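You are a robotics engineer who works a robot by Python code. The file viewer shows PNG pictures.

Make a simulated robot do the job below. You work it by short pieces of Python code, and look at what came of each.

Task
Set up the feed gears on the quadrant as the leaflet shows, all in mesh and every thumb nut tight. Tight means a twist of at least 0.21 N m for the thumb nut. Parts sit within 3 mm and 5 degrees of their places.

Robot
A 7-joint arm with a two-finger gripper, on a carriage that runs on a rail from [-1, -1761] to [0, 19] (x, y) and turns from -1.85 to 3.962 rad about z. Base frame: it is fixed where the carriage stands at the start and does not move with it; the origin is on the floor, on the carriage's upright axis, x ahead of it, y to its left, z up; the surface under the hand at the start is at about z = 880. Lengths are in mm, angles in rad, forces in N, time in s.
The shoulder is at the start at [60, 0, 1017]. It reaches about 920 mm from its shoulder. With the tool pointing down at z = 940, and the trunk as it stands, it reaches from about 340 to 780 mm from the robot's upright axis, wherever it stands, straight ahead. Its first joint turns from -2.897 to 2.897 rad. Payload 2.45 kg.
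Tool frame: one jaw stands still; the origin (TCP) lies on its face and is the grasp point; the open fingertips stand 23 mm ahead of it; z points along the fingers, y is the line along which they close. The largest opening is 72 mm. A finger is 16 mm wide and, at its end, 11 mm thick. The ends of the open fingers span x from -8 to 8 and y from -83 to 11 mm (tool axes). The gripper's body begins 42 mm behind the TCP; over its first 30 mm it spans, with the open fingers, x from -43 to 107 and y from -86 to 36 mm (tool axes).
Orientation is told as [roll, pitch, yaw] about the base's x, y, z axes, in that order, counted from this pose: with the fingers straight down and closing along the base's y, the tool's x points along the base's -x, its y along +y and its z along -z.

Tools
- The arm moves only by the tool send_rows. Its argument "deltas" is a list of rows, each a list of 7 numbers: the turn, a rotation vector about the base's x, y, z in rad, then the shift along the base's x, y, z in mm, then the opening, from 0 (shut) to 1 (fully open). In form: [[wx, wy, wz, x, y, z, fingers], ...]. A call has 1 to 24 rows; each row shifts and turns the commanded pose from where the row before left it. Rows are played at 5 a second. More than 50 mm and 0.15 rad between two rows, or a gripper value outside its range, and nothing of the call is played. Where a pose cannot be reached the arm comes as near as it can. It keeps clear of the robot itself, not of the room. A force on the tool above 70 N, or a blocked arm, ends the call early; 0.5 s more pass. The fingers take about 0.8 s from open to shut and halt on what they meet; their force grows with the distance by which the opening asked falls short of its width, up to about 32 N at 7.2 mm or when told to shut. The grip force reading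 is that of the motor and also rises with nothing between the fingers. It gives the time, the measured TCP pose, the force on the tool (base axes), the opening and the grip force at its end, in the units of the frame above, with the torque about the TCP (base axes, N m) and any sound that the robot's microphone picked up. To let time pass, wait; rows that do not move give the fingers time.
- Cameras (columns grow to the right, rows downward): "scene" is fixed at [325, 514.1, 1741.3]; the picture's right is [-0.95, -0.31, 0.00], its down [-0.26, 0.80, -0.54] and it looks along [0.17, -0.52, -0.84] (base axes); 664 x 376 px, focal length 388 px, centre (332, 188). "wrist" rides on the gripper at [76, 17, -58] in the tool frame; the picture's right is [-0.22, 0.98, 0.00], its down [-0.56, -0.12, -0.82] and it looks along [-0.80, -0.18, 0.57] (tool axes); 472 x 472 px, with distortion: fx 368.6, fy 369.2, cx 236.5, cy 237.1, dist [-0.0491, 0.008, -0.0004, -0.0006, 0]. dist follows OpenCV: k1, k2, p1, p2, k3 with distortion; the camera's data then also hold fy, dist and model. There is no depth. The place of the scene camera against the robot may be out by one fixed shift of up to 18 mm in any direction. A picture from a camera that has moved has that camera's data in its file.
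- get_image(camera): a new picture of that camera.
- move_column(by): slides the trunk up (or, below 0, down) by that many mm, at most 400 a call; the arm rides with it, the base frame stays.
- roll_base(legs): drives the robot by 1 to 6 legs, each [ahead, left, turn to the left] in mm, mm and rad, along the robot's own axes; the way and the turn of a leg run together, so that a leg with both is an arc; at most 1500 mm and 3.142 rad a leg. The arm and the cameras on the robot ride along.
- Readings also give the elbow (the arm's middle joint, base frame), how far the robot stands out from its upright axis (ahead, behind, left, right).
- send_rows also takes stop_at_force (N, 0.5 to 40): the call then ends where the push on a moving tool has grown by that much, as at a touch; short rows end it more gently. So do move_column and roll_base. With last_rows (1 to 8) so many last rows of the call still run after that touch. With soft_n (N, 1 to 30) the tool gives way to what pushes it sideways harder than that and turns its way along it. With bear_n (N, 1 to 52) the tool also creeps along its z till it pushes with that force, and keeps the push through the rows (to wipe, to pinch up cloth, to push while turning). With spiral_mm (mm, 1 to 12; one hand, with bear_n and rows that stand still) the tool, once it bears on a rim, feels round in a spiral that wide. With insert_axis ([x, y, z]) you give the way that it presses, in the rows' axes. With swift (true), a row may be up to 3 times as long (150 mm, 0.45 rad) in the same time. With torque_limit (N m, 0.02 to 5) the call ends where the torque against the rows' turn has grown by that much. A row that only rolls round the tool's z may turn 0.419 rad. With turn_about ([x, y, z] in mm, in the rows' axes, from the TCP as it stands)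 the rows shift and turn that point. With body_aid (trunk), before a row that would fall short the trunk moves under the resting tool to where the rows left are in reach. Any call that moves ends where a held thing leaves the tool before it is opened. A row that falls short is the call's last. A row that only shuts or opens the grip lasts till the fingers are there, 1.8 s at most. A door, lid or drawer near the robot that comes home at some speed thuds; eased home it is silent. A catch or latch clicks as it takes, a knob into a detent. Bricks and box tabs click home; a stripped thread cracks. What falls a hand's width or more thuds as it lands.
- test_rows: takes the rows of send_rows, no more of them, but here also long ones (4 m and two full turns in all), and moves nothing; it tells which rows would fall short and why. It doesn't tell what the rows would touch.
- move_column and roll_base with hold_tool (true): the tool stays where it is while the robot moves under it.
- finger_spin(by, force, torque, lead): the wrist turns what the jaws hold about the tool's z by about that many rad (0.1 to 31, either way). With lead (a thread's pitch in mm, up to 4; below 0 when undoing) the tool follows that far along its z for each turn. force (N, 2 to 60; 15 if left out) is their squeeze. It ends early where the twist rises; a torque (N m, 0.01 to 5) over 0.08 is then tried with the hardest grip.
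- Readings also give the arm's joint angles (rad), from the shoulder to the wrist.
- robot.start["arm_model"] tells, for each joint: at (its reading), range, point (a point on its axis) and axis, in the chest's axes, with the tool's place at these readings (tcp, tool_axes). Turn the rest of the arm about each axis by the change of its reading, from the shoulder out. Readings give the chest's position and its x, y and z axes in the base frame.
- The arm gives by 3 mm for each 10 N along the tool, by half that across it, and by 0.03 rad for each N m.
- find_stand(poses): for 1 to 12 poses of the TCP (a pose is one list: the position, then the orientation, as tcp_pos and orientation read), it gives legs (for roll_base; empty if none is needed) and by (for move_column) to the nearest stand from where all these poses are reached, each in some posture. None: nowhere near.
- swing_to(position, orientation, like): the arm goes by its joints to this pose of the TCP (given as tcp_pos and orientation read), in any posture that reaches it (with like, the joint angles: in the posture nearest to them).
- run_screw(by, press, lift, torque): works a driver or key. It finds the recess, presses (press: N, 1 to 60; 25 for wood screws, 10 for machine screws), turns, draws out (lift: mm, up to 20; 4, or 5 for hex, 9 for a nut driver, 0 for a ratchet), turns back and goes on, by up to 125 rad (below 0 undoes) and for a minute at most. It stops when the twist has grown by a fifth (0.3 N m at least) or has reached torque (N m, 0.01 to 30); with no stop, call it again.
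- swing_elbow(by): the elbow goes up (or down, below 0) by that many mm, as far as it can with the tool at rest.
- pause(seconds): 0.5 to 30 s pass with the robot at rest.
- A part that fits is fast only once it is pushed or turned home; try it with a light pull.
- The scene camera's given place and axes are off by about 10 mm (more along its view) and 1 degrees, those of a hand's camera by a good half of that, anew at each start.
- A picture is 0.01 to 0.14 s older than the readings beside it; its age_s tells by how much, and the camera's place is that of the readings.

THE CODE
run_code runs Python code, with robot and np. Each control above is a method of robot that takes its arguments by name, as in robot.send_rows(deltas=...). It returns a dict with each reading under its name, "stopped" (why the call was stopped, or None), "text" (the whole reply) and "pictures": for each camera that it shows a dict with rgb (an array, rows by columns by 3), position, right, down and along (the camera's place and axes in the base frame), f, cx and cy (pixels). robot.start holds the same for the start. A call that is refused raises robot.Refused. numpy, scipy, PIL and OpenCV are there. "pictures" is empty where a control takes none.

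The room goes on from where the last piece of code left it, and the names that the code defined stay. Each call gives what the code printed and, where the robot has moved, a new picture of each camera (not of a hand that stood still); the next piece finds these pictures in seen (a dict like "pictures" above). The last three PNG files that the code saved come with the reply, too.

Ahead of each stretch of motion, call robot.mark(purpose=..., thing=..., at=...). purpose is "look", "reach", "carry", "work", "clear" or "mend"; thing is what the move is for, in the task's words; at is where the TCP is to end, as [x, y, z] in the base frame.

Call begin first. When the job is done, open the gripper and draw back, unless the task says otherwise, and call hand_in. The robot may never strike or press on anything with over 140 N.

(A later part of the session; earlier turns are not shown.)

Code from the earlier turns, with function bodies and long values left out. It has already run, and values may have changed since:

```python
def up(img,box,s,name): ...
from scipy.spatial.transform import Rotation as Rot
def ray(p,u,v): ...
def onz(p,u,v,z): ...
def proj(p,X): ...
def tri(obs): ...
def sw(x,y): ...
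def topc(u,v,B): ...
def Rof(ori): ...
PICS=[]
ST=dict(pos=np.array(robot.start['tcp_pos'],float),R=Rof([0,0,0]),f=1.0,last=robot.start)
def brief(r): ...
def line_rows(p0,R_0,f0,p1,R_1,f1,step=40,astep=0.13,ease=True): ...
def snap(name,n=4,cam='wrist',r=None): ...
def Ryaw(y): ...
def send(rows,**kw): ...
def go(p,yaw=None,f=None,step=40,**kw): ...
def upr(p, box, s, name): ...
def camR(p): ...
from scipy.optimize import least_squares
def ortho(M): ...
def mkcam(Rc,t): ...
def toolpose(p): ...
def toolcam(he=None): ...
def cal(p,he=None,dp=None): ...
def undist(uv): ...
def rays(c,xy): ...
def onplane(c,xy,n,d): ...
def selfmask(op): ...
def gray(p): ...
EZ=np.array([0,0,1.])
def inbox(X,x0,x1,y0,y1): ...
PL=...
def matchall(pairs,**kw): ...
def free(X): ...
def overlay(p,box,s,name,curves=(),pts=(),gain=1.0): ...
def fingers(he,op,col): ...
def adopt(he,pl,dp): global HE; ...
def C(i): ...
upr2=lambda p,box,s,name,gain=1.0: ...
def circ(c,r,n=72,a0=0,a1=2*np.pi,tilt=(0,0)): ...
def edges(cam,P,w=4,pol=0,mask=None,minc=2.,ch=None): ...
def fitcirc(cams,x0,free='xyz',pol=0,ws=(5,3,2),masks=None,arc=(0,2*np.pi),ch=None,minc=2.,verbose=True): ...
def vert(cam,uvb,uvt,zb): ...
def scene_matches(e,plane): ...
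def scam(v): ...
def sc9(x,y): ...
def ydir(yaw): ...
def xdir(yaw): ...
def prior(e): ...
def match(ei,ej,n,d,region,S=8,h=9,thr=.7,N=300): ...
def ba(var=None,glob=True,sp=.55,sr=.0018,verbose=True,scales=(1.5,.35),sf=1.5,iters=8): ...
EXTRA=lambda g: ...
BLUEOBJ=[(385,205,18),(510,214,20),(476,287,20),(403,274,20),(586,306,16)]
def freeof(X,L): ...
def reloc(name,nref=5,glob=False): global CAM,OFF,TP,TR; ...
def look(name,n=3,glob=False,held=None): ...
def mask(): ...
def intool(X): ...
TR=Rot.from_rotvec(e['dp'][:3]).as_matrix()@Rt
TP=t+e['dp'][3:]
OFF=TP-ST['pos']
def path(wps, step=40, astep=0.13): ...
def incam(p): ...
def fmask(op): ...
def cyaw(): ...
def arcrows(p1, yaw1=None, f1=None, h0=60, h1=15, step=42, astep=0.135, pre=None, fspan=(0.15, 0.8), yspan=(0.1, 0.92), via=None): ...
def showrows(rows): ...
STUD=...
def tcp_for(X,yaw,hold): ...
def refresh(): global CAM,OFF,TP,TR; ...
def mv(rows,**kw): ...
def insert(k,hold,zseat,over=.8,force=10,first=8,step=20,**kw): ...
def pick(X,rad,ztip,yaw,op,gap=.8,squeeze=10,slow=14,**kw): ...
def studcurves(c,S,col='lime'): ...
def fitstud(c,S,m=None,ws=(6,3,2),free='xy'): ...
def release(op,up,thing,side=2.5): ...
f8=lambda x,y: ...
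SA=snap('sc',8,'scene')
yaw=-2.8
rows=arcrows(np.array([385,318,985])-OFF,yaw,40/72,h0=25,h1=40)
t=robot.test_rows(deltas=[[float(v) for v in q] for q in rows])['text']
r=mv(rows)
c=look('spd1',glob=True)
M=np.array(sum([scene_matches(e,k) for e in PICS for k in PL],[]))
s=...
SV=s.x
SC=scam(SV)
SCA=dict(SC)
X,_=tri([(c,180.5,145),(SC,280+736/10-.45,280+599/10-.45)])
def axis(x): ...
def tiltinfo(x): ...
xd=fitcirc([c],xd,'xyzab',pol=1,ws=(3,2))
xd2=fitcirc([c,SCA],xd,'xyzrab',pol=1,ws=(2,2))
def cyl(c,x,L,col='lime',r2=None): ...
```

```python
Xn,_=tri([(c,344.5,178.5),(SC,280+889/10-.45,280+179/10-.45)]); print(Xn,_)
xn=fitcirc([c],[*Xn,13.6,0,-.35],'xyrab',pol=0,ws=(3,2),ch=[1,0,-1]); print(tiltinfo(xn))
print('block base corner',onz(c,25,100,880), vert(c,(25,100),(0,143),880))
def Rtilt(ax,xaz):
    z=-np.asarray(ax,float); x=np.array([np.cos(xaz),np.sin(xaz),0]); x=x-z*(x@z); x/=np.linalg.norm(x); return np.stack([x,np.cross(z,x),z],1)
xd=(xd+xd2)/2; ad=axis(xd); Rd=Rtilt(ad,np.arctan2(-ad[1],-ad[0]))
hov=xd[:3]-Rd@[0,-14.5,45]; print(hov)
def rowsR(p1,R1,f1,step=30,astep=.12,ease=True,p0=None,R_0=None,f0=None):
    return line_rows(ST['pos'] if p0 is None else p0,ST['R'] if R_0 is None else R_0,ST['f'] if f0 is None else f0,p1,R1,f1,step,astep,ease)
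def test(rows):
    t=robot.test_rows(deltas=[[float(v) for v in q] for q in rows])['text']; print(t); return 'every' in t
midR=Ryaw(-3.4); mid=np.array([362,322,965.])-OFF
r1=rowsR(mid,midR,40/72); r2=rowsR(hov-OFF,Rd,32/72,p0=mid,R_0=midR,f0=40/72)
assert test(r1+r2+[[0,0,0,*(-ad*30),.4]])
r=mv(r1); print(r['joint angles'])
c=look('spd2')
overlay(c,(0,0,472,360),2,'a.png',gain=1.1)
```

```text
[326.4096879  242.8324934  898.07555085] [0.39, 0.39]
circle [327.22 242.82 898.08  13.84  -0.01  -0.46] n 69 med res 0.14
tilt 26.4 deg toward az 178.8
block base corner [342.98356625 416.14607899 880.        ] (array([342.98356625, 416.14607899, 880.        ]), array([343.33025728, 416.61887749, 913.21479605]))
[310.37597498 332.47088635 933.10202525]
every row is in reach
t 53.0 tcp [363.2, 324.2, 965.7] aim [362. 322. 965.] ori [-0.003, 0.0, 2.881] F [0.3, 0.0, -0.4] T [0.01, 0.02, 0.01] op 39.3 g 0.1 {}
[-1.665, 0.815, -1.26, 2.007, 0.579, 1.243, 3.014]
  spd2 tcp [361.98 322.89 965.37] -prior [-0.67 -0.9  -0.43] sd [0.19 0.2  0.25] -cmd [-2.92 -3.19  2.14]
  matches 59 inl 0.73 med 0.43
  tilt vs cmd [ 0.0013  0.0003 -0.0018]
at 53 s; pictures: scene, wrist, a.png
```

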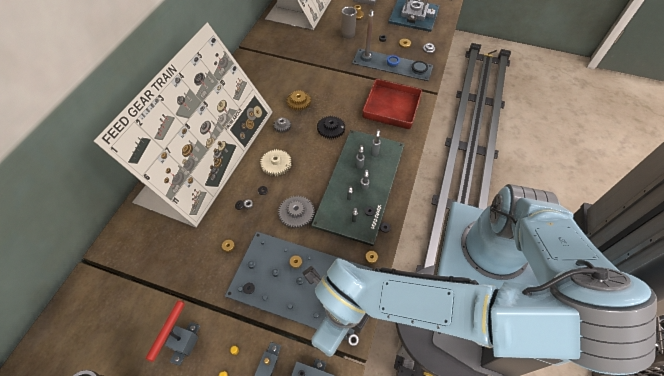

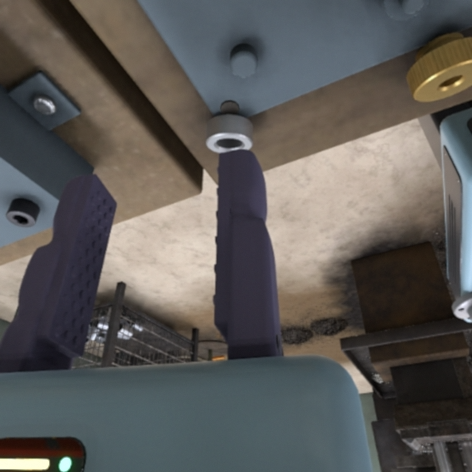

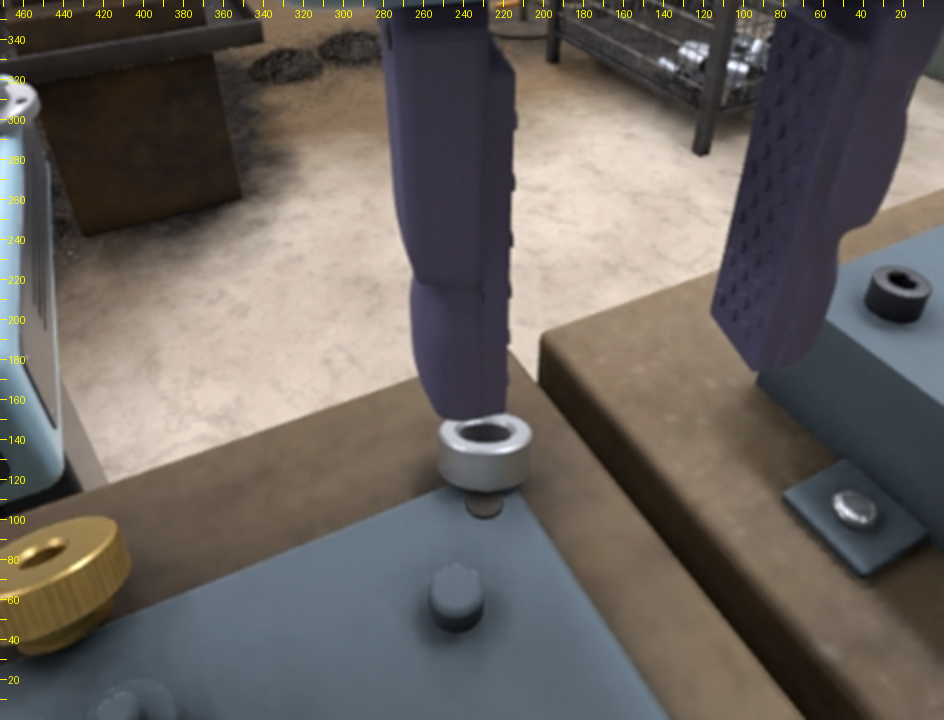

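```python
o,d=ray(c,40,189); print('block top',o+d*(416.3-o[1])/d[1])
xd3=fitcirc([c,C('spd1')],xd,'xyzrab',pol=1,ws=(3,2),masks=[mask(),None]); print(tiltinfo(xd3))
xn2=fitcirc([c,C('spd1')],xn,'xyzrab',pol=0,ws=(3,2),ch=[1,0,-1],arc=(np.pi/2-.3,3*np.pi/2+.3)); print(tiltinfo(xn2))
xd=(xd+xd3)/2; ad=axis(xd); Rd=Rtilt(ad,np.arctan2(-ad[1],-ad[0])); hov=xd[:3]-Rd@[0,-14.5,42]
rows=rowsR(hov-OFF,Rd,32/72,step=22,astep=.1); assert test(rows+[[0,0,0,*(-ad*28),.4]])
r=mv(rows); print(r['joint angles'],r['elbow'])
c=look('spd3')
x3=fitcirc([c],xd,'xyab',pol=1,masks=[mask()]); print(tiltinfo(x3)); print(intool(x3[:3]),axis(x3)@TR)
x4=fitcirc([c,C('spd1'),C('spd2')],x3,'xyzrab',pol=1,ws=(3,2),masks=[mask(),None,selfmask(40)]); print(tiltinfo(x4)); print(intool(x4[:3]),axis(x4)@TR)
overlay(c,(130,70,270,200),7,'a.png',cyl(c,x3,8))
```

```text
block top [365.02566932 416.3        913.17117191]
circle [333.01 336.01 892.22  10.72  -0.2   -0.33] n 115 med res 0.11
tilt 21.9 deg toward az 149.1
circle [325.19 241.82 895.87  14.14  -0.02  -0.46] n 119 med res 0.15
tilt 26.2 deg toward az 177.6
every row is in reach
t 56.5 tcp [312.1, 332.4, 932.0] aim [311.7 331.8 930.7] ori [0.001, 0.381, 2.603] F [-0.3, 0.7, 0.1] T [-0.01, 0.0, 0.01] op 31.7 g 0.1 {}
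[-1.836, 1.881, -2.115, 2.14, 0.597, 2.302, 2.566] [-10.6, 386.1, 913.4]
  spd3 tcp [311.88 331.46 931.34] -prior [-0.1  -0.26  0.11] sd [0.11 0.09 0.13] -cmd [-2.75 -3.48  2.72]
  matches 120 inl 0.75 med 0.44
  tilt vs cmd [-0.0003  0.0021  0.0043]
circle [332.92 335.97 891.79  10.75  -0.17  -0.35] n 71 med res 0.16
tilt 22.2 deg toward az 153.5
[ -0.08236743 -14.72551219  42.54932744] [-0.00581201  0.02998399 -0.99953348]
circle [333.06 335.95 892.26  10.73  -0.19  -0.33] n 187 med res 0.14
tilt 22.0 deg toward az 149.7
[  0.2147554  -14.77470644  42.15569164] [-0.00331525  0.00522424 -0.99998086]
at 57 s; pictures: scene, wrist, a.png
```

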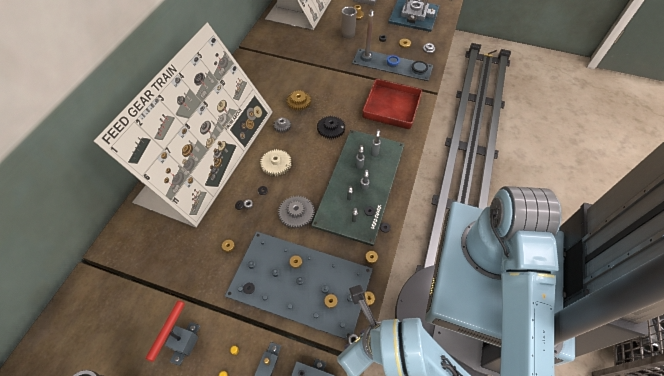

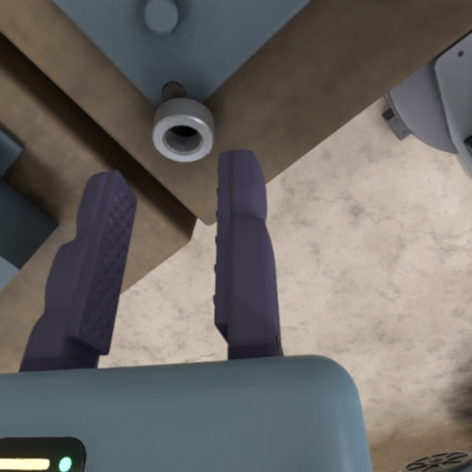

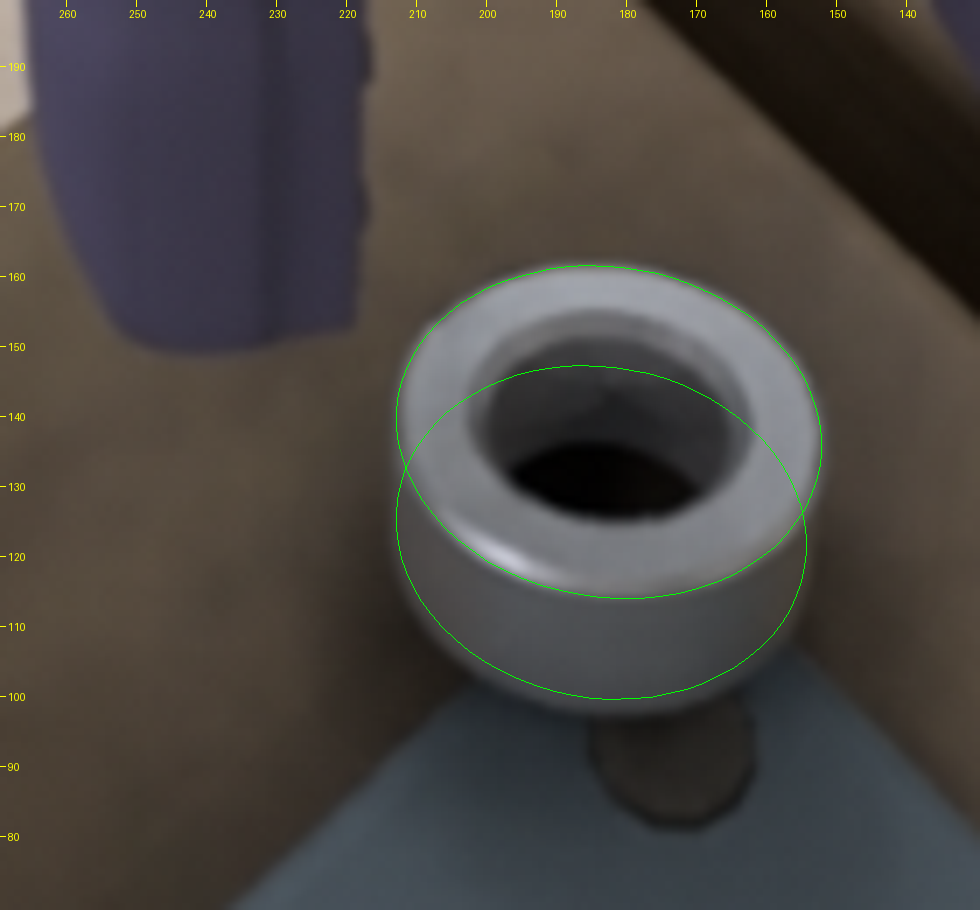

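```python
q=intool(x4[:3]); d=TR@(q-[0,-11.5,16.2]); print(d)
d1=TR@np.array([q[0],q[1]+11.5,12]); d2=d-d1
r=mv([[0,0,0,*d1,30/72],[0,0,0,*(d2*.6),30/72],[0,0,0,*(d2*.4),30/72]],stop_at_force=5)
assert not r['stopped']
p=snap('tmp'); PICS.pop(); xt=fitcirc([incam(p)],[0,-11.5,16.2,10.75],'xy',pol=1,masks=[fmask(30)]); xt=fitcirc([incam(p)],xt,'xyz',pol=1,masks=[fmask(30)])
assert abs(xt[0])<2.5 and -13.5<xt[1]<-10 and 14<xt[2]<19
r=mv([[0,0,0,0,0,0,12/72]])
p=snap('tmp'); PICS.pop(); tc=incam(p); xh=fitcirc([tc],[0,-10.5,16.2,10.75],'xyz',pol=1,masks=[fmask(21)]); xh=fitcirc([tc],xh,'xyzab',pol=1,masks=[fmask(21)]); print(tiltinfo(xh))
overlay(tc,(120,120,260,240),7,'a.png',[(proj(tc,circ(xh[:3],10.75,tilt=xh[4:])),'lime'),(proj(tc,circ(xh[:3]+axis(xh)*8,11,tilt=xh[4:])),'red')],gain=1.2)
```

```text
[ 10.11473769  -2.27352168 -24.02063553]
t 58.0 tcp [322.8, 330.5, 907.7] aim [322.  329.2 907.3] ori [0.001, 0.383, 2.603] F [-0.1, -0.1, -0.7] T [0.01, 0.02, 0.0] op 30.0 g 0.1 {}
circle [  0.63 -11.91  16.2   10.75   0.     0.  ] n 58 med res 0.19
circle [ -0.9  -12.64  17.52  10.75   0.     0.  ] n 60 med res 0.18
t 58.8 tcp [322.8, 330.9, 907.7] aim [322.  329.2 907.3] ori [0.001, 0.383, 2.603] F [0.3, 1.1, 0.3] T [0.02, 0.01, 0.05] op 20.7 g 26.7 {}
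circle [ -2.08 -11.79  19.64  10.75   0.     0.  ] n 57 med res 0.23
circle [  0.21 -10.56  17.33  10.75   0.01   0.04] n 56 med res 0.09
tilt 2.1 deg toward az -10.6
at 59 s; pictures: scene, wrist, a.png
```

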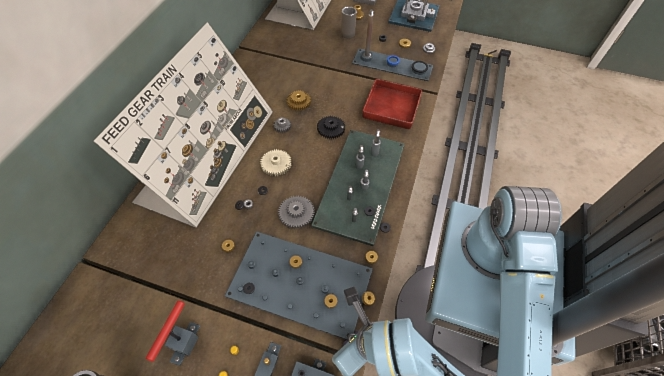

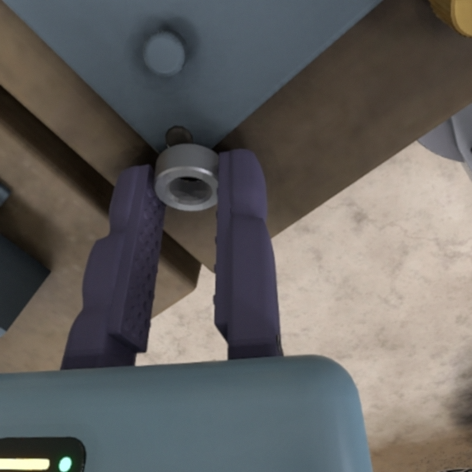

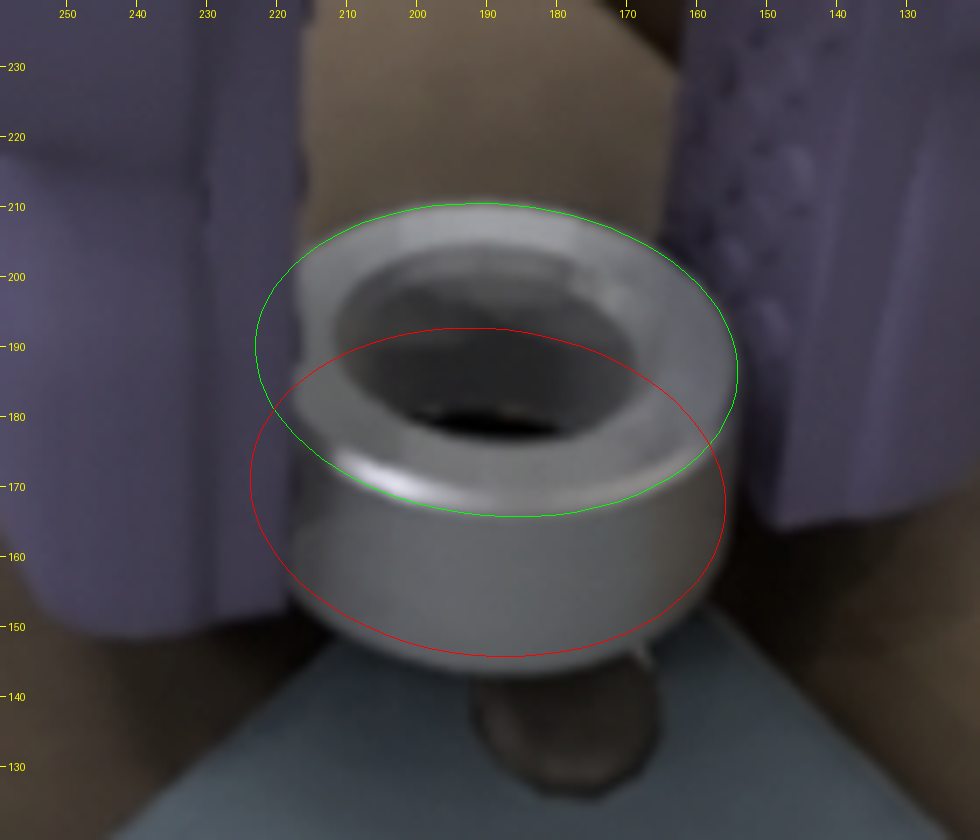

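```python
def arcrows(p1,yaw1=None,f1=None,h0=60,h1=15,step=42,astep=.135,pre=None,fspan=(.15,.8),yspan=(.1,.92),d0=None,d1=None):
    rows=[];p0=ST['pos'].copy();f0=ST['f'];R_0=ST['R']
    for q,f in (pre or []):
        f=f0 if f is None else f; rows.append([0,0,0,*(np.array(q)-p0),f]); p0=np.array(q,float); f0=f
    p1=np.array(p1,float); f1=f0 if f1 is None else f1
    R1=R_0 if yaw1 is None else (Ryaw(yaw1) if np.isscalar(yaw1) else yaw1)
    w=Rot.from_matrix(R1@R_0.T).as_rotvec()
    t=np.linspace(0,1,400)[:,None]; c1=p0+h0*(EZ if d0 is None else np.array(d0)); c2=p1+h1*(EZ if d1 is None else np.array(d1))
    P=(1-t)**3*p0+3*(1-t)**2*t*c1+3*(1-t)*t**2*c2+t**3*p1
    s=np.r_[0,np.cumsum(np.linalg.norm(np.diff(P,axis=0),axis=1))]; L=s[-1]
    a=np.clip((s/L-yspan[0])/(yspan[1]-yspan[0]),0,1); b=np.clip((s/L-fspan[0])/(fspan[1]-fspan[0]),0,1)
    cost=np.r_[0,np.cumsum(np.maximum(np.diff(s)/step,np.diff(a)*np.linalg.norm(w)/astep))]
    n=max(1,int(np.ceil(cost[-1]-.25))); wt=np.ones(n+2); wt[0]=wt[-2]=.55; wt[-1]=.15; cs=np.cumsum(wt)/wt.sum()*cost[-1]
    pp,aa=p0,0
    for cc in cs:
        q=np.array([np.interp(cc,cost,P[:,k]) for k in range(3)]); an=np.interp(cc,cost,a)
        rows.append([*(w*(an-aa)),*(q-pp),f0+(f1-f0)*np.interp(cc,cost,b)]); pp,aa=q,an
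    return rows
yaw=-1.55
HOLD=np.array([0,-10.6,25.8])
tgt=tcp_for(STUD[1]+[0,0,17],yaw,HOLD)
rows=arcrows(tgt-OFF,yaw,h0=110,h1=20,pre=[(ST['pos']+ad*12,None)],yspan=(.03,.9),astep=.13); showrows(rows); print(len(rows))
assert test(rows)
robot.mark(purpose='carry',thing='short spacer',at=tcp_for([*STUD[1][:2],893],yaw,HOLD).tolist())
r=mv(rows); print(r['joint angles'],r['elbow'])
c=look('h1',held=(11,14,28))
tc=incam(PICS[-1]['pic'])
xh=fitcirc([tc],[0,-10.5,17.5,10.9],'xyz',pol=1,masks=[fmask(20.7)]); xh2=fitcirc([tc],xh,'xyzab',pol=1,masks=[fmask(20.7)]); print(tiltinfo(xh2))
s=fitstud(c,STUD[1],ws=(8,3,2)); fitstud(c,s[:3]+[0,0,19.4],free='xyz')
overlay(c,(140,20,260,230),5,'a.png',studcurves(c,s[:3]+[0,0,19.4])+[(proj(toolcam(),circ(xh[:3],11)),'red'),(proj(toolcam(),circ(xh[:3]+[0,0,8],11)),'red')],gain=1.3)
```

```text
[[318.0, 332.0, 918.0], [319.0, 330.0, 933.0], [321.0, 324.0, 948.0], [325.0, 314.0, 961.0], [330.0, 302.0, 972.0], [335.0, 289.0, 980.0], [341.0, 275.0, 986.0], [347.0, 260.0, 992.0], [353.0, 245.0, 996.0], [359.0, 230.0, 999.0], [365.0, 215.0, 1002.0], [371.0, 200.0, 1004.0], [377.0, 184.0, 1005.0], [383.0, 169.0, 1006.0], [390.0, 154.0, 1006.0], [396.0, 138.0, 1006.0], [402.0, 123.0, 1006.0], [408.0, 108.0, 1004.0], [415.0, 90.0, 1002.0], [423.0, 70.0, 996.0], [425.0, 66.0, 992.0]]
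21
every row is in reach
t 63.5 tcp [425.3, 66.2, 991.8] aim [424.7  66.2 991.8] ori [0.004, -0.001, -1.552] F [-0.2, -0.1, -0.4] T [-0.02, 0.01, 0.0] op 20.7 g 27.0 {}
[-1.227, 0.85, -1.553, 2.213, 0.585, 1.356, 0.319] [199.9, 272.5, 1284.6]
  h1 tcp [425.65  65.89 991.07] -prior [-0.   -0.06 -0.26] sd [0.1  0.1  0.11] -cmd [-1.8  -3.81  2.  ]
  matches 503 inl 0.9 med 0.25
  tilt vs cmd [-0.0012 -0.0044 -0.0015]
circle [ -3.51 -12.49  21.06  10.9    0.     0.  ] n 57 med res 0.2
circle [ -0.44 -11.03  18.01  10.9   -0.01   0.03] n 53 med res 0.1
tilt 2.1 deg toward az 21.5
circle [414.21  66.73 929.6    6.     0.     0.  ] n 72 med res 0.24
circle [413.46  64.8  926.45   6.     0.     0.  ] n 72 med res 0.09
at 63 s; pictures: scene, wrist, a.png
```

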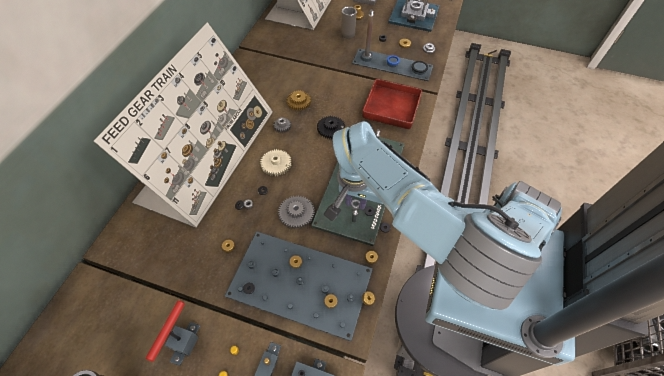

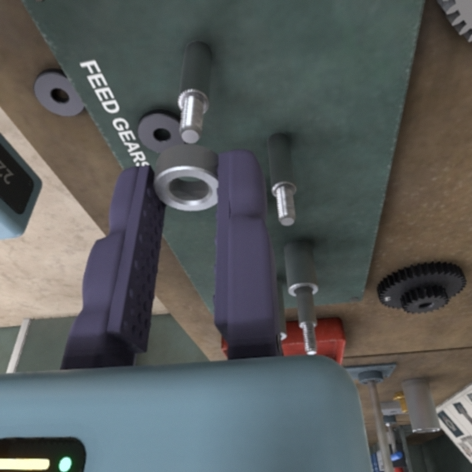

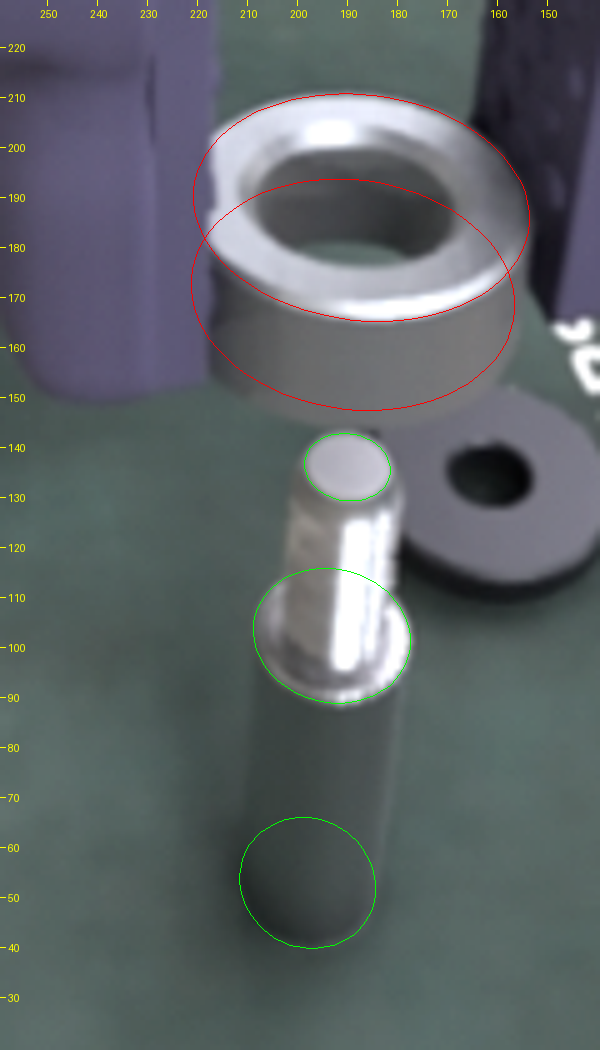

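```python
def insert(k,hold,zseat,over=.8,force=10,first=8,step=20,ax=(0,0,1),xy=None,**kw):
    a=TR@(np.array(ax,float)/np.linalg.norm(ax)); w=np.cross(a,-EZ); dR=Rot.from_rotvec(w).as_matrix()
    part=TP+dR@TR@hold; xy=STUD[k][:2] if xy is None else np.array(xy)
    d=np.r_[xy-part[:2],0]; dz=zseat-over-part[2]; print('corr',d.round(2),'rot',w.round(4),'dz',round(dz,1))
    rows=[[*w,*(d-[0,0,first]),ST['f']]]; n=max(1,int(np.ceil((-dz-first)/step)))
    rows+=[[0,0,0,0,0,(dz+first)/n,ST['f']]]*n
    return mv(rows,stop_at_force=force,**kw)
STUD[1]=np.array([414.2,66.65,949.])
print('stud2',fitstud(c,STUD[2],m=mask())[:3], onz(c,287.3,220,949))
r=insert(1,np.array([.5,-10.55,25.3]),893.3,over=0,ax=(.03,0,1))
```

```text
circle [444.18  10.64 929.6    6.     0.     0.  ] n 72 med res 0.1
stud2 [444.17948039  10.63816508 929.6       ] [444.32128594  11.24996914 949.        ]
corr [-0.9   1.22  0.  ] rot [-0.0287  0.0039  0.    ] dz -72.5
t 66.8 tcp [423.2, 66.2, 919.6] aim [424.7  67.1 918.6] ori [-0.003, -0.031, -1.551] F [-0.7, -5.7, 0.7] T [-0.08, 0.01, 0.06] op 20.7 g 27.5 {}
at 67 s; pictures: scene, wrist
```

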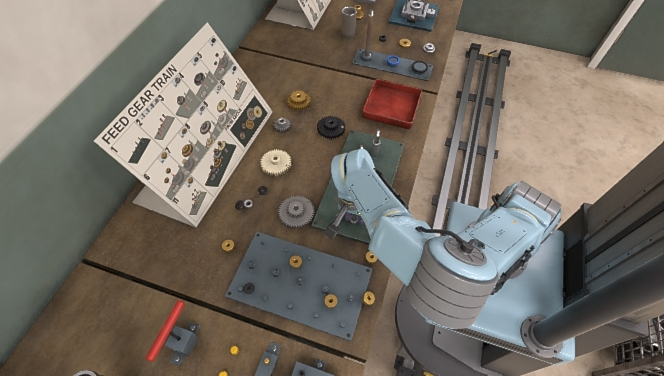

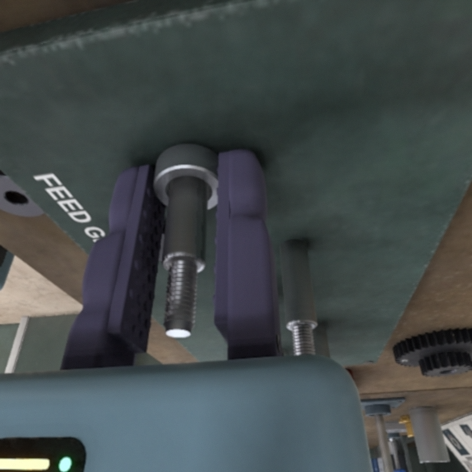

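```python
c=look('seat1',held=(11,-40,28)); print('bottom',TP+TR@[.5,-10.55,25.3])
release(32,60,'short spacer')
Xa,_=tri([(C('w2'),270+80-.5-617/12,195-.5-365/12),(SC,225+420/18-.47,180+422/18-.47)]); Xw,_2=tri([(C('w2'),270+80-.5-335/12,195-.5-352/12),(SC,225+258/18-.47,180+452/18-.47)]); print(Xa,_,Xw,_2)
yaw=float(np.arctan2(*(Xw-Xa)[[1,0]])); print(yaw)
tgt=np.array([Xa[0],Xa[1],887.5+47])+ydir(yaw)*14.5
robot.mark(purpose='reach',thing='short spacer',at=(np.array([Xa[0],Xa[1],904])+ydir(yaw)*12).tolist())
rows=arcrows(tgt-OFF,yaw,32/72,h0=25,h1=50,yspan=(.1,.9)); showrows(rows)
assert test(rows)
r=mv(rows); print(r['joint angles'],r['elbow'])
c=look('spa',glob=True)
x=fitcirc([c],[Xa[0],Xa[1],887.5,10.8],'xy',pol=1,masks=[mask()],ws=(10,5,2)); x2=fitcirc([c],x,'xyzab',pol=1,masks=[mask()]); print(tiltinfo(x2))
overlay(c,(120,70,280,230),6,'a.png',cyl(c,x,8),gain=1.3)
```

```text
seat1 tcp [424.52  66.73 919.99] -prior [0.96 0.16 0.8 ] sd [0.05 0.05 0.05] -cmd [-2.03 -4.19  3.38]
  matches 282 inl 0.85 med 0.39
  tilt vs cmd [-0.0022 -0.0021 -0.001 ]
bottom [413.91454463  66.24341637 894.71205964]
t 68.9 tcp [426.0, 68.3, 980.7] aim [427.   66.8 980. ] ori [-0.003, -0.03, -1.552] F [-1.4, 0.3, -0.7] T [-0.03, 0.0, 0.0] op 31.6 g 0.0 {}
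[683.25453561 106.12082334 890.03005606] [0.2, 0.2] [701.48240608 119.25044906 892.80262911] [0.28, 0.28]
0.624223874665192
[[445.0, 71.0, 989.0], [462.0, 74.0, 990.0], [474.0, 77.0, 991.0], [487.0, 79.0, 991.0], [499.0, 82.0, 990.0], [512.0, 84.0, 989.0], [525.0, 87.0, 988.0], [537.0, 90.0, 987.0], [550.0, 92.0, 986.0], [562.0, 95.0, 984.0], [575.0, 97.0, 982.0], [587.0, 100.0, 979.0], [600.0, 102.0, 977.0], [612.0, 105.0, 974.0], [624.0, 107.0, 970.0], [636.0, 110.0, 966.0], [648.0, 112.0, 961.0], [659.0, 115.0, 955.0], [674.0, 118.0, 940.0], [675.0, 118.0, 934.0]]
every row is in reach
t 73.4 tcp [674.2, 119.0, 934.3] aim [674.8 117.9 934.5] ori [0.001, -0.002, 0.625] F [-1.0, -0.2, 0.2] T [-0.02, 0.05, -0.02] op 31.6 g 0.0 {}
[-0.522, 0.937, -0.646, 1.281, 0.213, 1.304, -1.169] [370.0, 152.6, 1232.9]
he [-0.0069 -0.004  -0.0146  5.8783  4.5087 -2.3227] sd [0.0005 0.0005 0.0008 0.1854 0.2007 0.3896] 
planes [879.36 893.29 889.06] [0.43 0.43 0.5 ] finger res [-3.   0.8  0.6 -0.1  2.5  0.8]
  spb tcp [489.77 290.98 971.27] -prior [ 1.4  -0.03  0.96] sd [0.29 0.3  0.25] -cmd [-1.99 -3.64  4.42]
  h4 tcp [ 462.52  -99.21 1038.94] -prior [-0.14 -0.48  0.8 ] sd [0.2  0.19 0.18] -cmd [-0.41 -4.38  2.67]
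  seat4 tcp [459.18 -95.96 938.28] -prior [0.58 0.19 1.06] sd [0.18 0.18 0.15] -cmd [-0.68 -3.37  3.32]
  spl tcp [687.89 327.12 972.46] -prior [-0.75 -0.07 -1.49] sd [0.31 0.32 0.27] -cmd [-0.59 -2.64  1.78]
  h5 tcp [ 429.57 -155.25 1070.02] -prior [-0.28 -0.05 -0.31] sd [0.29 0.28 0.22] -cmd [-2.73 -3.39  3.2 ]
  seat5 tcp [ 431.14 -155.08  955.64] -prior [ 0.87  0.49 -0.05] sd [0.23 0.22 0.16] -cmd [-2.86 -3.37  3.86]
  spd1 tcp [384.35 317.74 983.09] -prior [-0.23  1.1  -0.04] sd [0.33 0.32 0.32] -cmd [-2.79 -3.68  1.91]
  spd2 tcp [362.17 323.27 965.54] -prior [-0.48 -0.53 -0.26] sd [0.31 0.3  0.3 ] -cmd [-2.73 -2.82  2.31]
  spd3 tcp [312.11 331.81 931.47] -prior [0.12 0.09 0.25] sd [0.34 0.31 0.3 ] -cmd [-2.53 -3.13  2.86]
  h1 tcp [425.54  65.9  991.1 ] -prior [-0.11 -0.05 -0.23] sd [0.17 0.17 0.18] -cmd [-1.91 -3.81  2.03]
  seat1 tcp [424.43  66.72 920.05] -prior [0.87 0.15 0.86] sd [0.16 0.18 0.17] -cmd [-2.11 -4.21  3.45]
  spa tcp [674.32 118.82 933.21] -prior [ 0.18 -0.14 -1.18] sd [0.32 0.3  0.24] -cmd [-2.49 -3.26  2.09]
  matches 4846 inl 0.92 med 0.21
  tilt vs cmd [ 0.0018 -0.0007  0.0001]
circle [685.31 105.27 887.5   10.8    0.     0.  ] n 72 med res 0.62
circle [682.73 105.03 890.83  10.8    0.    -0.  ] n 72 med res 0.1
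tilt 0.2 deg toward az -116.5
at 73 s; pictures: scene, wrist, a.png
```

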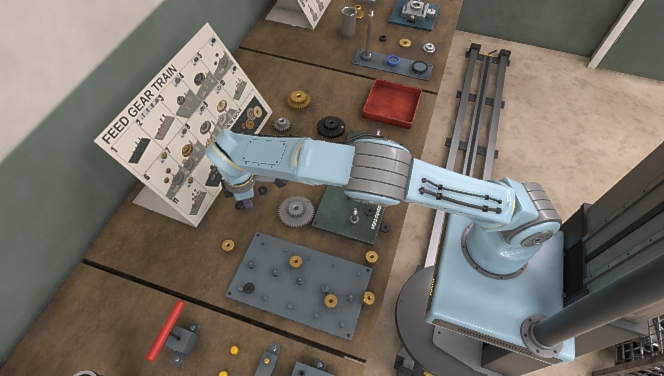

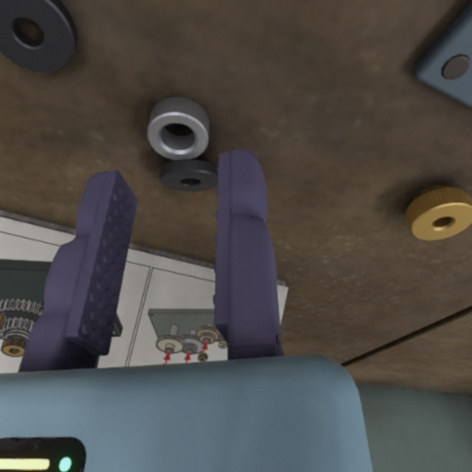

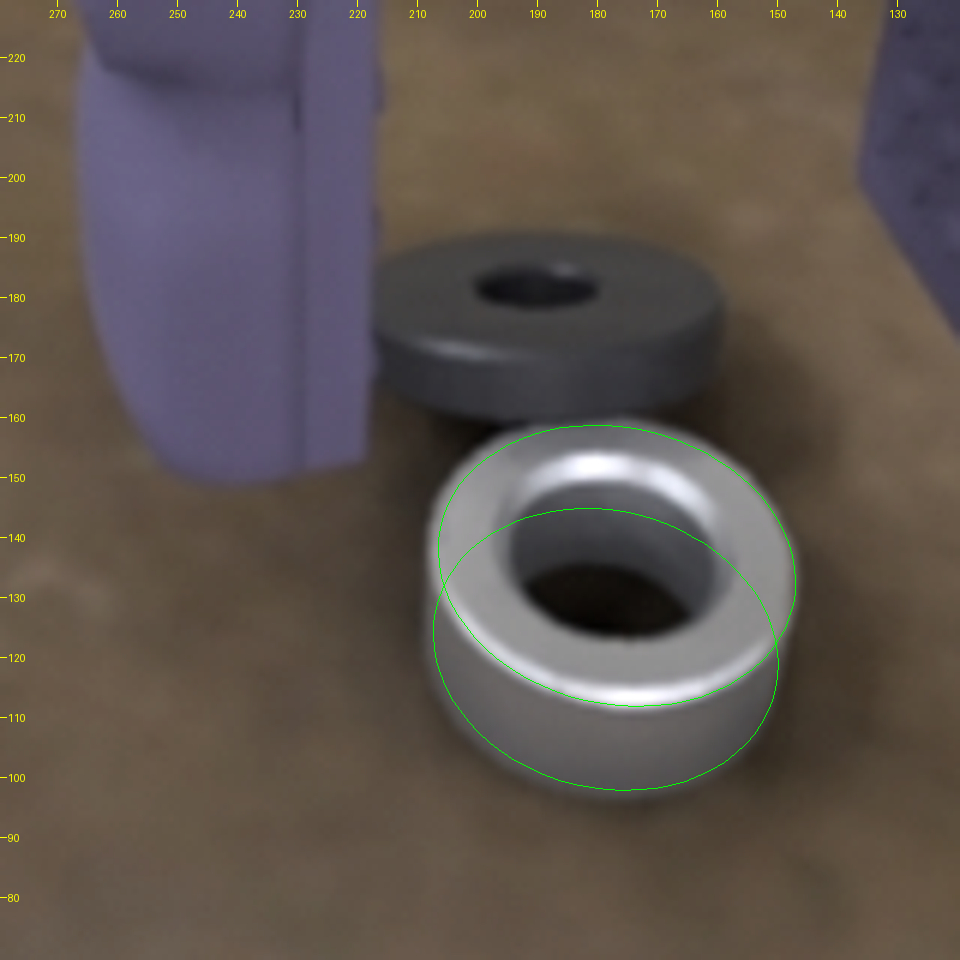

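```python
x=fitcirc([c],[*x2[:3],10.95],'xyz',pol=1,masks=[mask()])
r=pick(x,11,882.6,yaw,30,stop_at_force=5,slow=10)
assert 19<r['opening']<22.5
robot.mark(purpose='carry',thing='short spacer',at=[*(STUD[2][:2]+[10,0]),918])
d=xdir(yaw)
r=mv([[0,0,0,*(d*3+[0,0,.2]),ST['f']],[0,0,0,*(d*4),ST['f']],[0,0,0,*(d*6+[0,0,1]),ST['f']],[0,0,0,*(d*6+[0,0,10]),ST['f']]])
c=look('spa_g',held=(11,14,28)); print(r['text'][-200:])
tc=incam(PICS[-1]['pic'])
xh=fitcirc([tc],[0,-10.5,16.5,10.9],'xyz',pol=1,masks=[fmask(20.7)]); xh2=fitcirc([tc],xh,'xyzab',pol=1,masks=[fmask(20.7)]); print(tiltinfo(xh2))
overlay(c,(120,100,280,260),6,'a.png',[(proj(toolcam(),circ(xh[:3],11)),'red'),(proj(toolcam(),circ(xh[:3]+[0,0,8],11)),'red')],gain=1.3)
```

```text
circle [683.87 105.25 889.49  10.95   0.     0.  ] n 72 med res 0.12
t 74.9 tcp [676.7, 115.4, 905.7] aim [677.  114.8 905.6] ori [0.001, -0.004, 0.625] F [0.1, 0.3, -0.1] T [0.0, -0.03, 0.01] op 30.1 g 0.0 {}
t 75.7 tcp [676.8, 115.3, 905.6] aim [677.  114.8 905.6] ori [0.001, -0.004, 0.625] F [-0.3, 0.1, 0.4] T [-0.01, -0.01, -0.01] op 20.5 g 26.8 {}
t 77.0 tcp [663.0, 104.6, 917.1] aim [661.6 103.7 916.8] ori [0.001, -0.004, 0.625] F [-0.9, -1.4, -0.4] T [-0.03, 0.02, 0.01] op 20.5 g 26.9 {}
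  spa_g tcp [662.1  104.59 917.3 ] -prior [-0.84  0.04  0.01] sd [0.04 0.04 0.05] -cmd [-1.95 -2.39  2.59]
  matches 371 inl 0.97 med 0.21
  tilt vs cmd [ 0.0033 -0.0031 -0.0003]
9.0, 91.0]
robot x, y, heading: [-4.3, 2.0, -0.001]
stands out: [726.0, 228.0, 229.0, 1971.0]
chest position: [-0.6, 0.2, 1016.3]
chest axes: [[1.0, 0.0, -0.0001], [0.0, 1.0, 0.0], [0.0001, 0.0, 1.0]]
circle [ 1.51 -9.87 15.71 10.9   0.    0.  ] n 53 med res 0.15
circle [ -0.99 -10.88  18.13  10.9    0.01  -0.04] n 53 med res 0.14
tilt 2.2 deg toward az -164.3
at 77 s; pictures: scene, wrist, a.png
```

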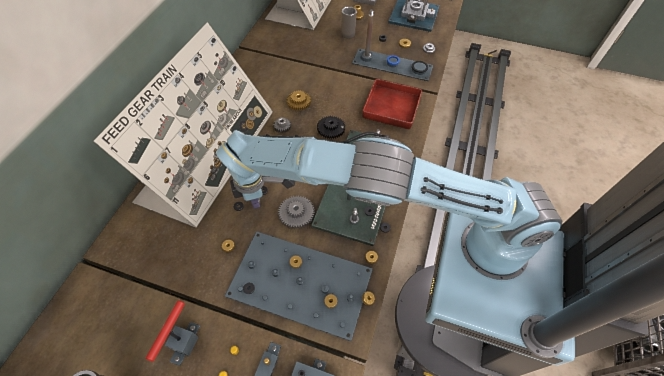

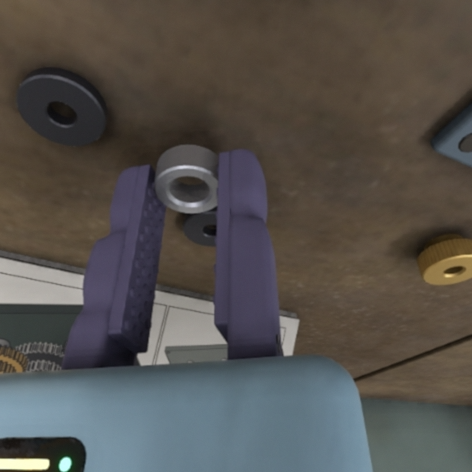

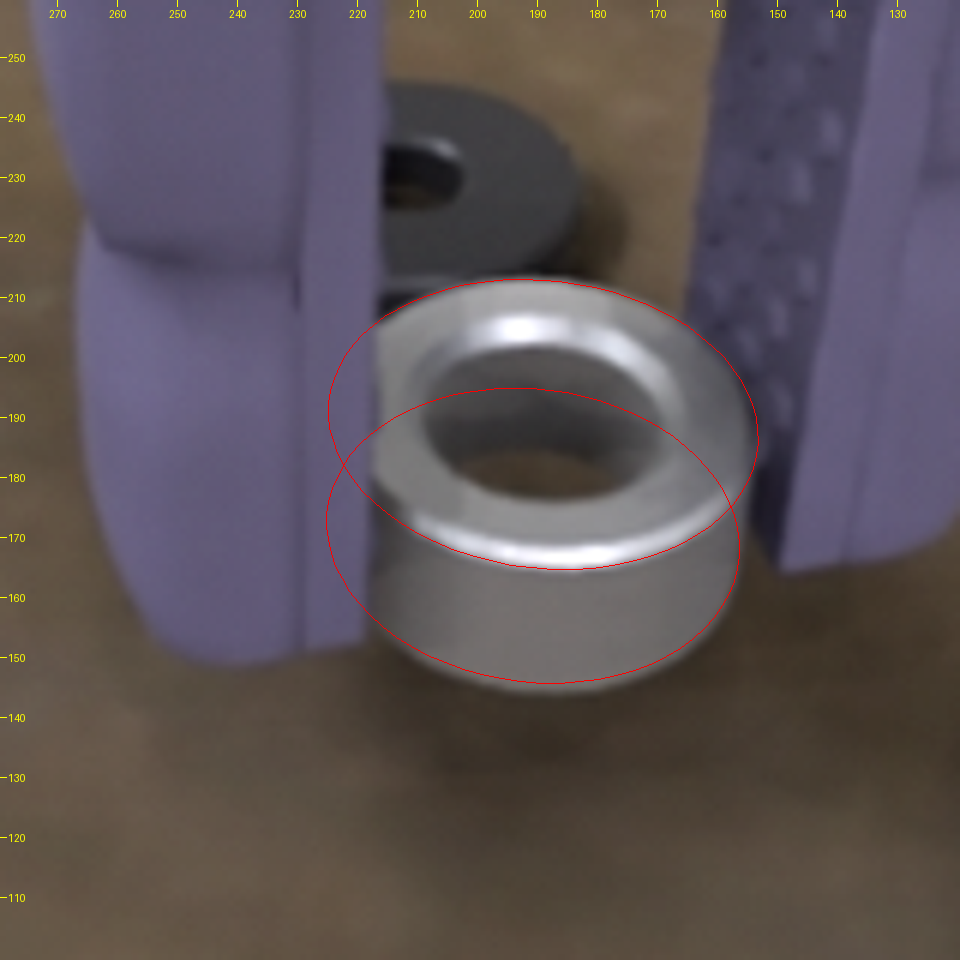

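```python
STUD[2]=np.array([444.2,10.85,949.])
HOLD=np.array([.3,-10.4,25.3])
tgt=tcp_for(STUD[2]+[0,0,18],yaw,HOLD)
rows=arcrows(tgt-OFF,yaw,h0=100,h1=25); showrows(rows); assert test(rows)
r=mv(rows); print(r['joint angles'],r['elbow'])
c=look('h2',held=(11,14,28),glob=True)
tc=incam(PICS[-1]['pic'])
xh=fitcirc([tc],[0,-10.5,16.5,10.9],'xyz',pol=1,masks=[fmask(20.7)]); xh2=fitcirc([tc],xh,'xyzab',pol=1,masks=[fmask(20.7)]); print(tiltinfo(xh2))
s=fitstud(c,STUD[2],ws=(8,3,2)); fitstud(c,s[:3]+[0,0,19.4],free='xyz')
ft=lambda cams,S,free: fitcirc(cams,[*S,3.0],free,pol=1,ws=(3,2))
ft([c,C('h1')],STUD[2],'xyzr'); ft([c,C('h1'),C('seat3')],STUD[2],'xyzr')
overlay(c,(140,20,260,230),5,'a.png',studcurves(c,s[:3]+[0,0,19.4])+[(proj(toolcam(),circ(xh[:3],11)),'red'),(proj(toolcam(),circ(xh[:3]+[0,0,8],11)),'red')],gain=1.3)
```

```text
[[658.0, 103.0, 938.0], [636.0, 95.0, 968.0], [604.0, 82.0, 987.0], [569.0, 69.0, 998.0], [533.0, 55.0, 1004.0], [497.0, 42.0, 1006.0], [460.0, 28.0, 1003.0], [441.0, 21.0, 997.0], [438.0, 19.0, 992.0]]
every row is in reach
t 79.2 tcp [438.3, 17.3, 991.9] aim [438.4  19.5 992.3] ori [0.001, -0.004, 0.625] F [0.3, 0.2, 0.2] T [-0.02, -0.01, 0.02] op 20.5 g 26.2 {}
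[-0.737, 0.361, -0.836, 2.187, 0.173, 0.869, -1.22] [204.0, 88.8, 1386.1]
he [-0.007  -0.0041 -0.0148  5.8338  4.5127 -2.299 ] sd [0.0005 0.0005 0.0008 0.1606 0.1738 0.3824] 
planes [879.3  893.25 889.01] [0.41 0.41 0.49] finger res [-3.2  0.7  0.4 -0.2  2.3  0.7]
  seat4 tcp [459.2  -96.02 938.27] -prior [0.6  0.13 1.06] sd [0.18 0.18 0.14] -cmd [-0.66 -3.43  3.32]
  spl tcp [687.92 327.17 972.42] -prior [-0.72 -0.02 -1.52] sd [0.31 0.32 0.26] -cmd [-0.56 -2.6   1.75]
  h5 tcp [ 429.6  -155.3  1070.04] -prior [-0.25 -0.1  -0.3 ] sd [0.29 0.27 0.21] -cmd [-2.7  -3.44  3.21]
  seat5 tcp [ 431.18 -155.15  955.64] -prior [ 0.91  0.42 -0.06] sd [0.23 0.22 0.15] -cmd [-2.82 -3.43  3.86]
  spd1 tcp [384.36 317.76 983.08] -prior [-0.22  1.11 -0.05] sd [0.33 0.32 0.31] -cmd [-2.77 -3.66  1.9 ]
  spd2 tcp [362.2  323.25 965.52] -prior [-0.45 -0.54 -0.28] sd [0.3  0.29 0.3 ] -cmd [-2.7  -2.83  2.29]
  spd3 tcp [312.11 331.78 931.48] -prior [0.13 0.06 0.25] sd [0.33 0.29 0.29] -cmd [-2.52 -3.16  2.86]
  h1 tcp [425.55  65.93 991.16] -prior [-0.1  -0.02 -0.17] sd [0.17 0.17 0.16] -cmd [-1.9  -3.77  2.08]
  seat1 tcp [424.44  66.77 920.09] -prior [0.88 0.19 0.9 ] sd [0.16 0.17 0.15] -cmd [-2.11 -4.16  3.49]
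  spa tcp [674.45 118.69 933.17] -prior [ 0.31 -0.27 -1.21] sd [0.26 0.25 0.2 ] -cmd [-2.35 -3.39  2.06]
  spa_g tcp [662.23 104.46 917.26] -prior [-0.7  -0.09 -0.03] sd [0.26 0.25 0.2 ] -cmd [-1.81 -2.52  2.56]
  h2 tcp [438.78  17.84 991.01] -prior [ 0.49  0.59 -0.25] sd [0.28 0.28 0.16] -cmd [-1.53 -4.01  1.3 ]
  matches 5546 inl 0.92 med 0.22
  tilt vs cmd [ 0.0034 -0.0019  0.0002]
circle [ 1.23 -9.97 16.01 10.9   0.    0.  ] n 49 med res 0.14
circle [ -0.95 -10.85  18.12  10.9    0.01  -0.03] n 51 med res 0.21
tilt 1.9 deg toward az -164.9
circle [446.47  11.74 929.6    6.     0.     0.  ] n 37 med res 0.38
circle [489.68  26.5  862.03   6.     0.     0.  ] n 56 med res 0.28
circle [444.08  10.2  949.06   3.01   0.     0.  ] n 120 med res 0.11
circle [444.17  10.25 949.     2.97   0.     0.  ] n 188 med res 0.14
at 79 s; pictures: scene, wrist, a.png
```

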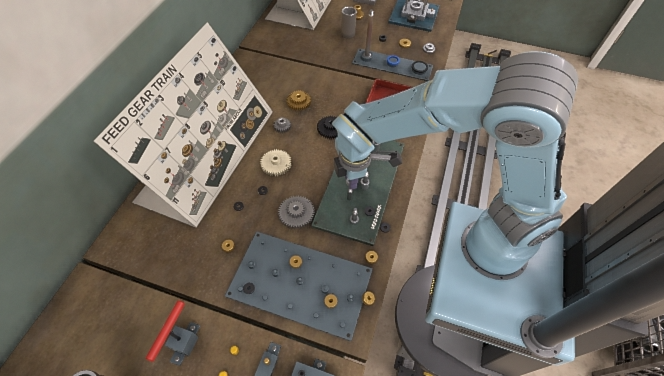

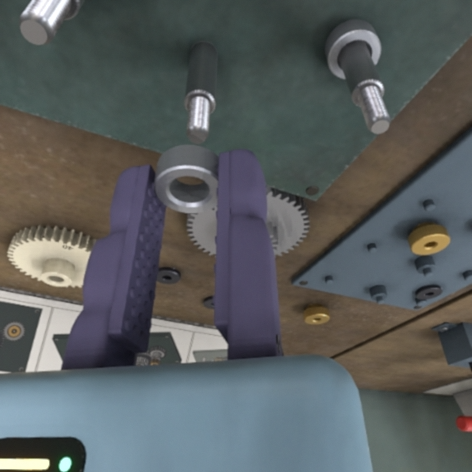

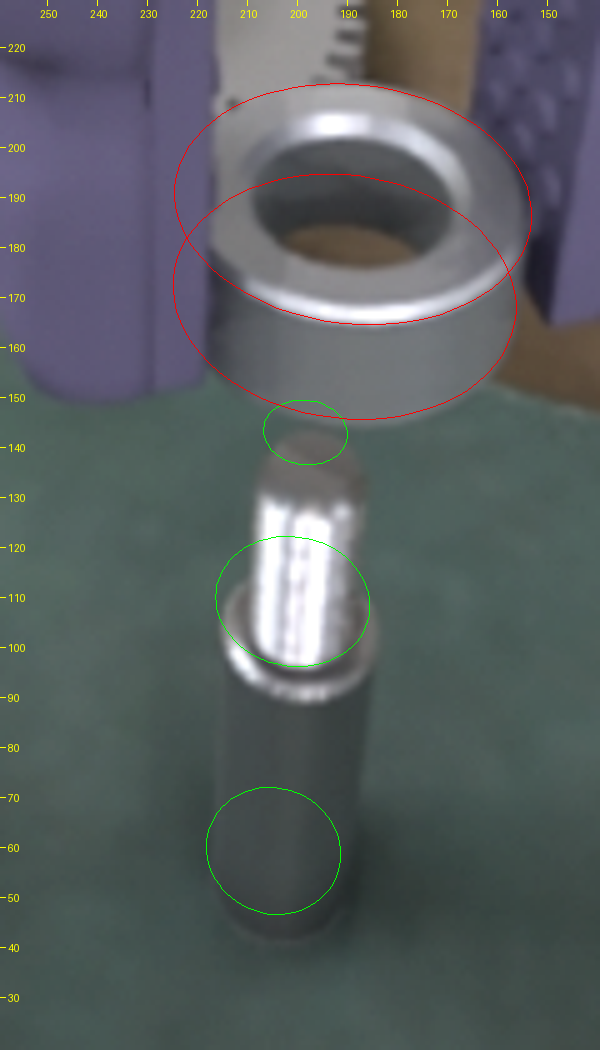

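```python
STUD[2]=np.array([444.15,10.3,949.])
print(fitstud(c,STUD[2],ws=(2,2))[:3])
for k,cs in((1,[c,C('h1'),C('w3')]),(3,[c,C('h3'),C('w3')])): print(k,STUD[k],fitcirc(cs,[*STUD[k],3.0],'xyzr',pol=0,ws=(2,1.5),ch=[.5,-1,.5],minc=.3,verbose=False)[:4].round(2),ft(cs,STUD[k],'xyzr')[:4].round(2))
r=insert(2,np.array([.1,-10.4,25.4]),893.3,over=0,ax=(-.01,0,1))
```

```text
circle [443.96  10.25 929.6    6.     0.     0.  ] n 72 med res 0.15
[443.96107818  10.25259035 929.6       ]
circle [414.09  66.74 949.08   3.     0.     0.  ] n 216 med res 0.09
1 [414.2   66.65 949.  ] [414.08  66.51 948.77   3.01] [414.09  66.74 949.08   3.  ]
circle [417.73 -39.05 963.16   2.96   0.     0.  ] n 192 med res 0.15
3 [418.1  -39.25 962.7 ] [417.96 -39.21 962.7    3.03] [417.73 -39.05 963.16   2.96]
corr [-0.42  1.1   0.  ] rot [-0.0092  0.01    0.    ] dz -72.3
t 82.4 tcp [438.2, 20.3, 920.1] aim [438.4  18.9 918.7] ori [-0.003, 0.013, 0.626] F [0.1, -0.6, 3.2] T [-0.01, -0.04, 0.01] op 20.5 g 26.6 {}
at 82 s; pictures: scene, wrist
```

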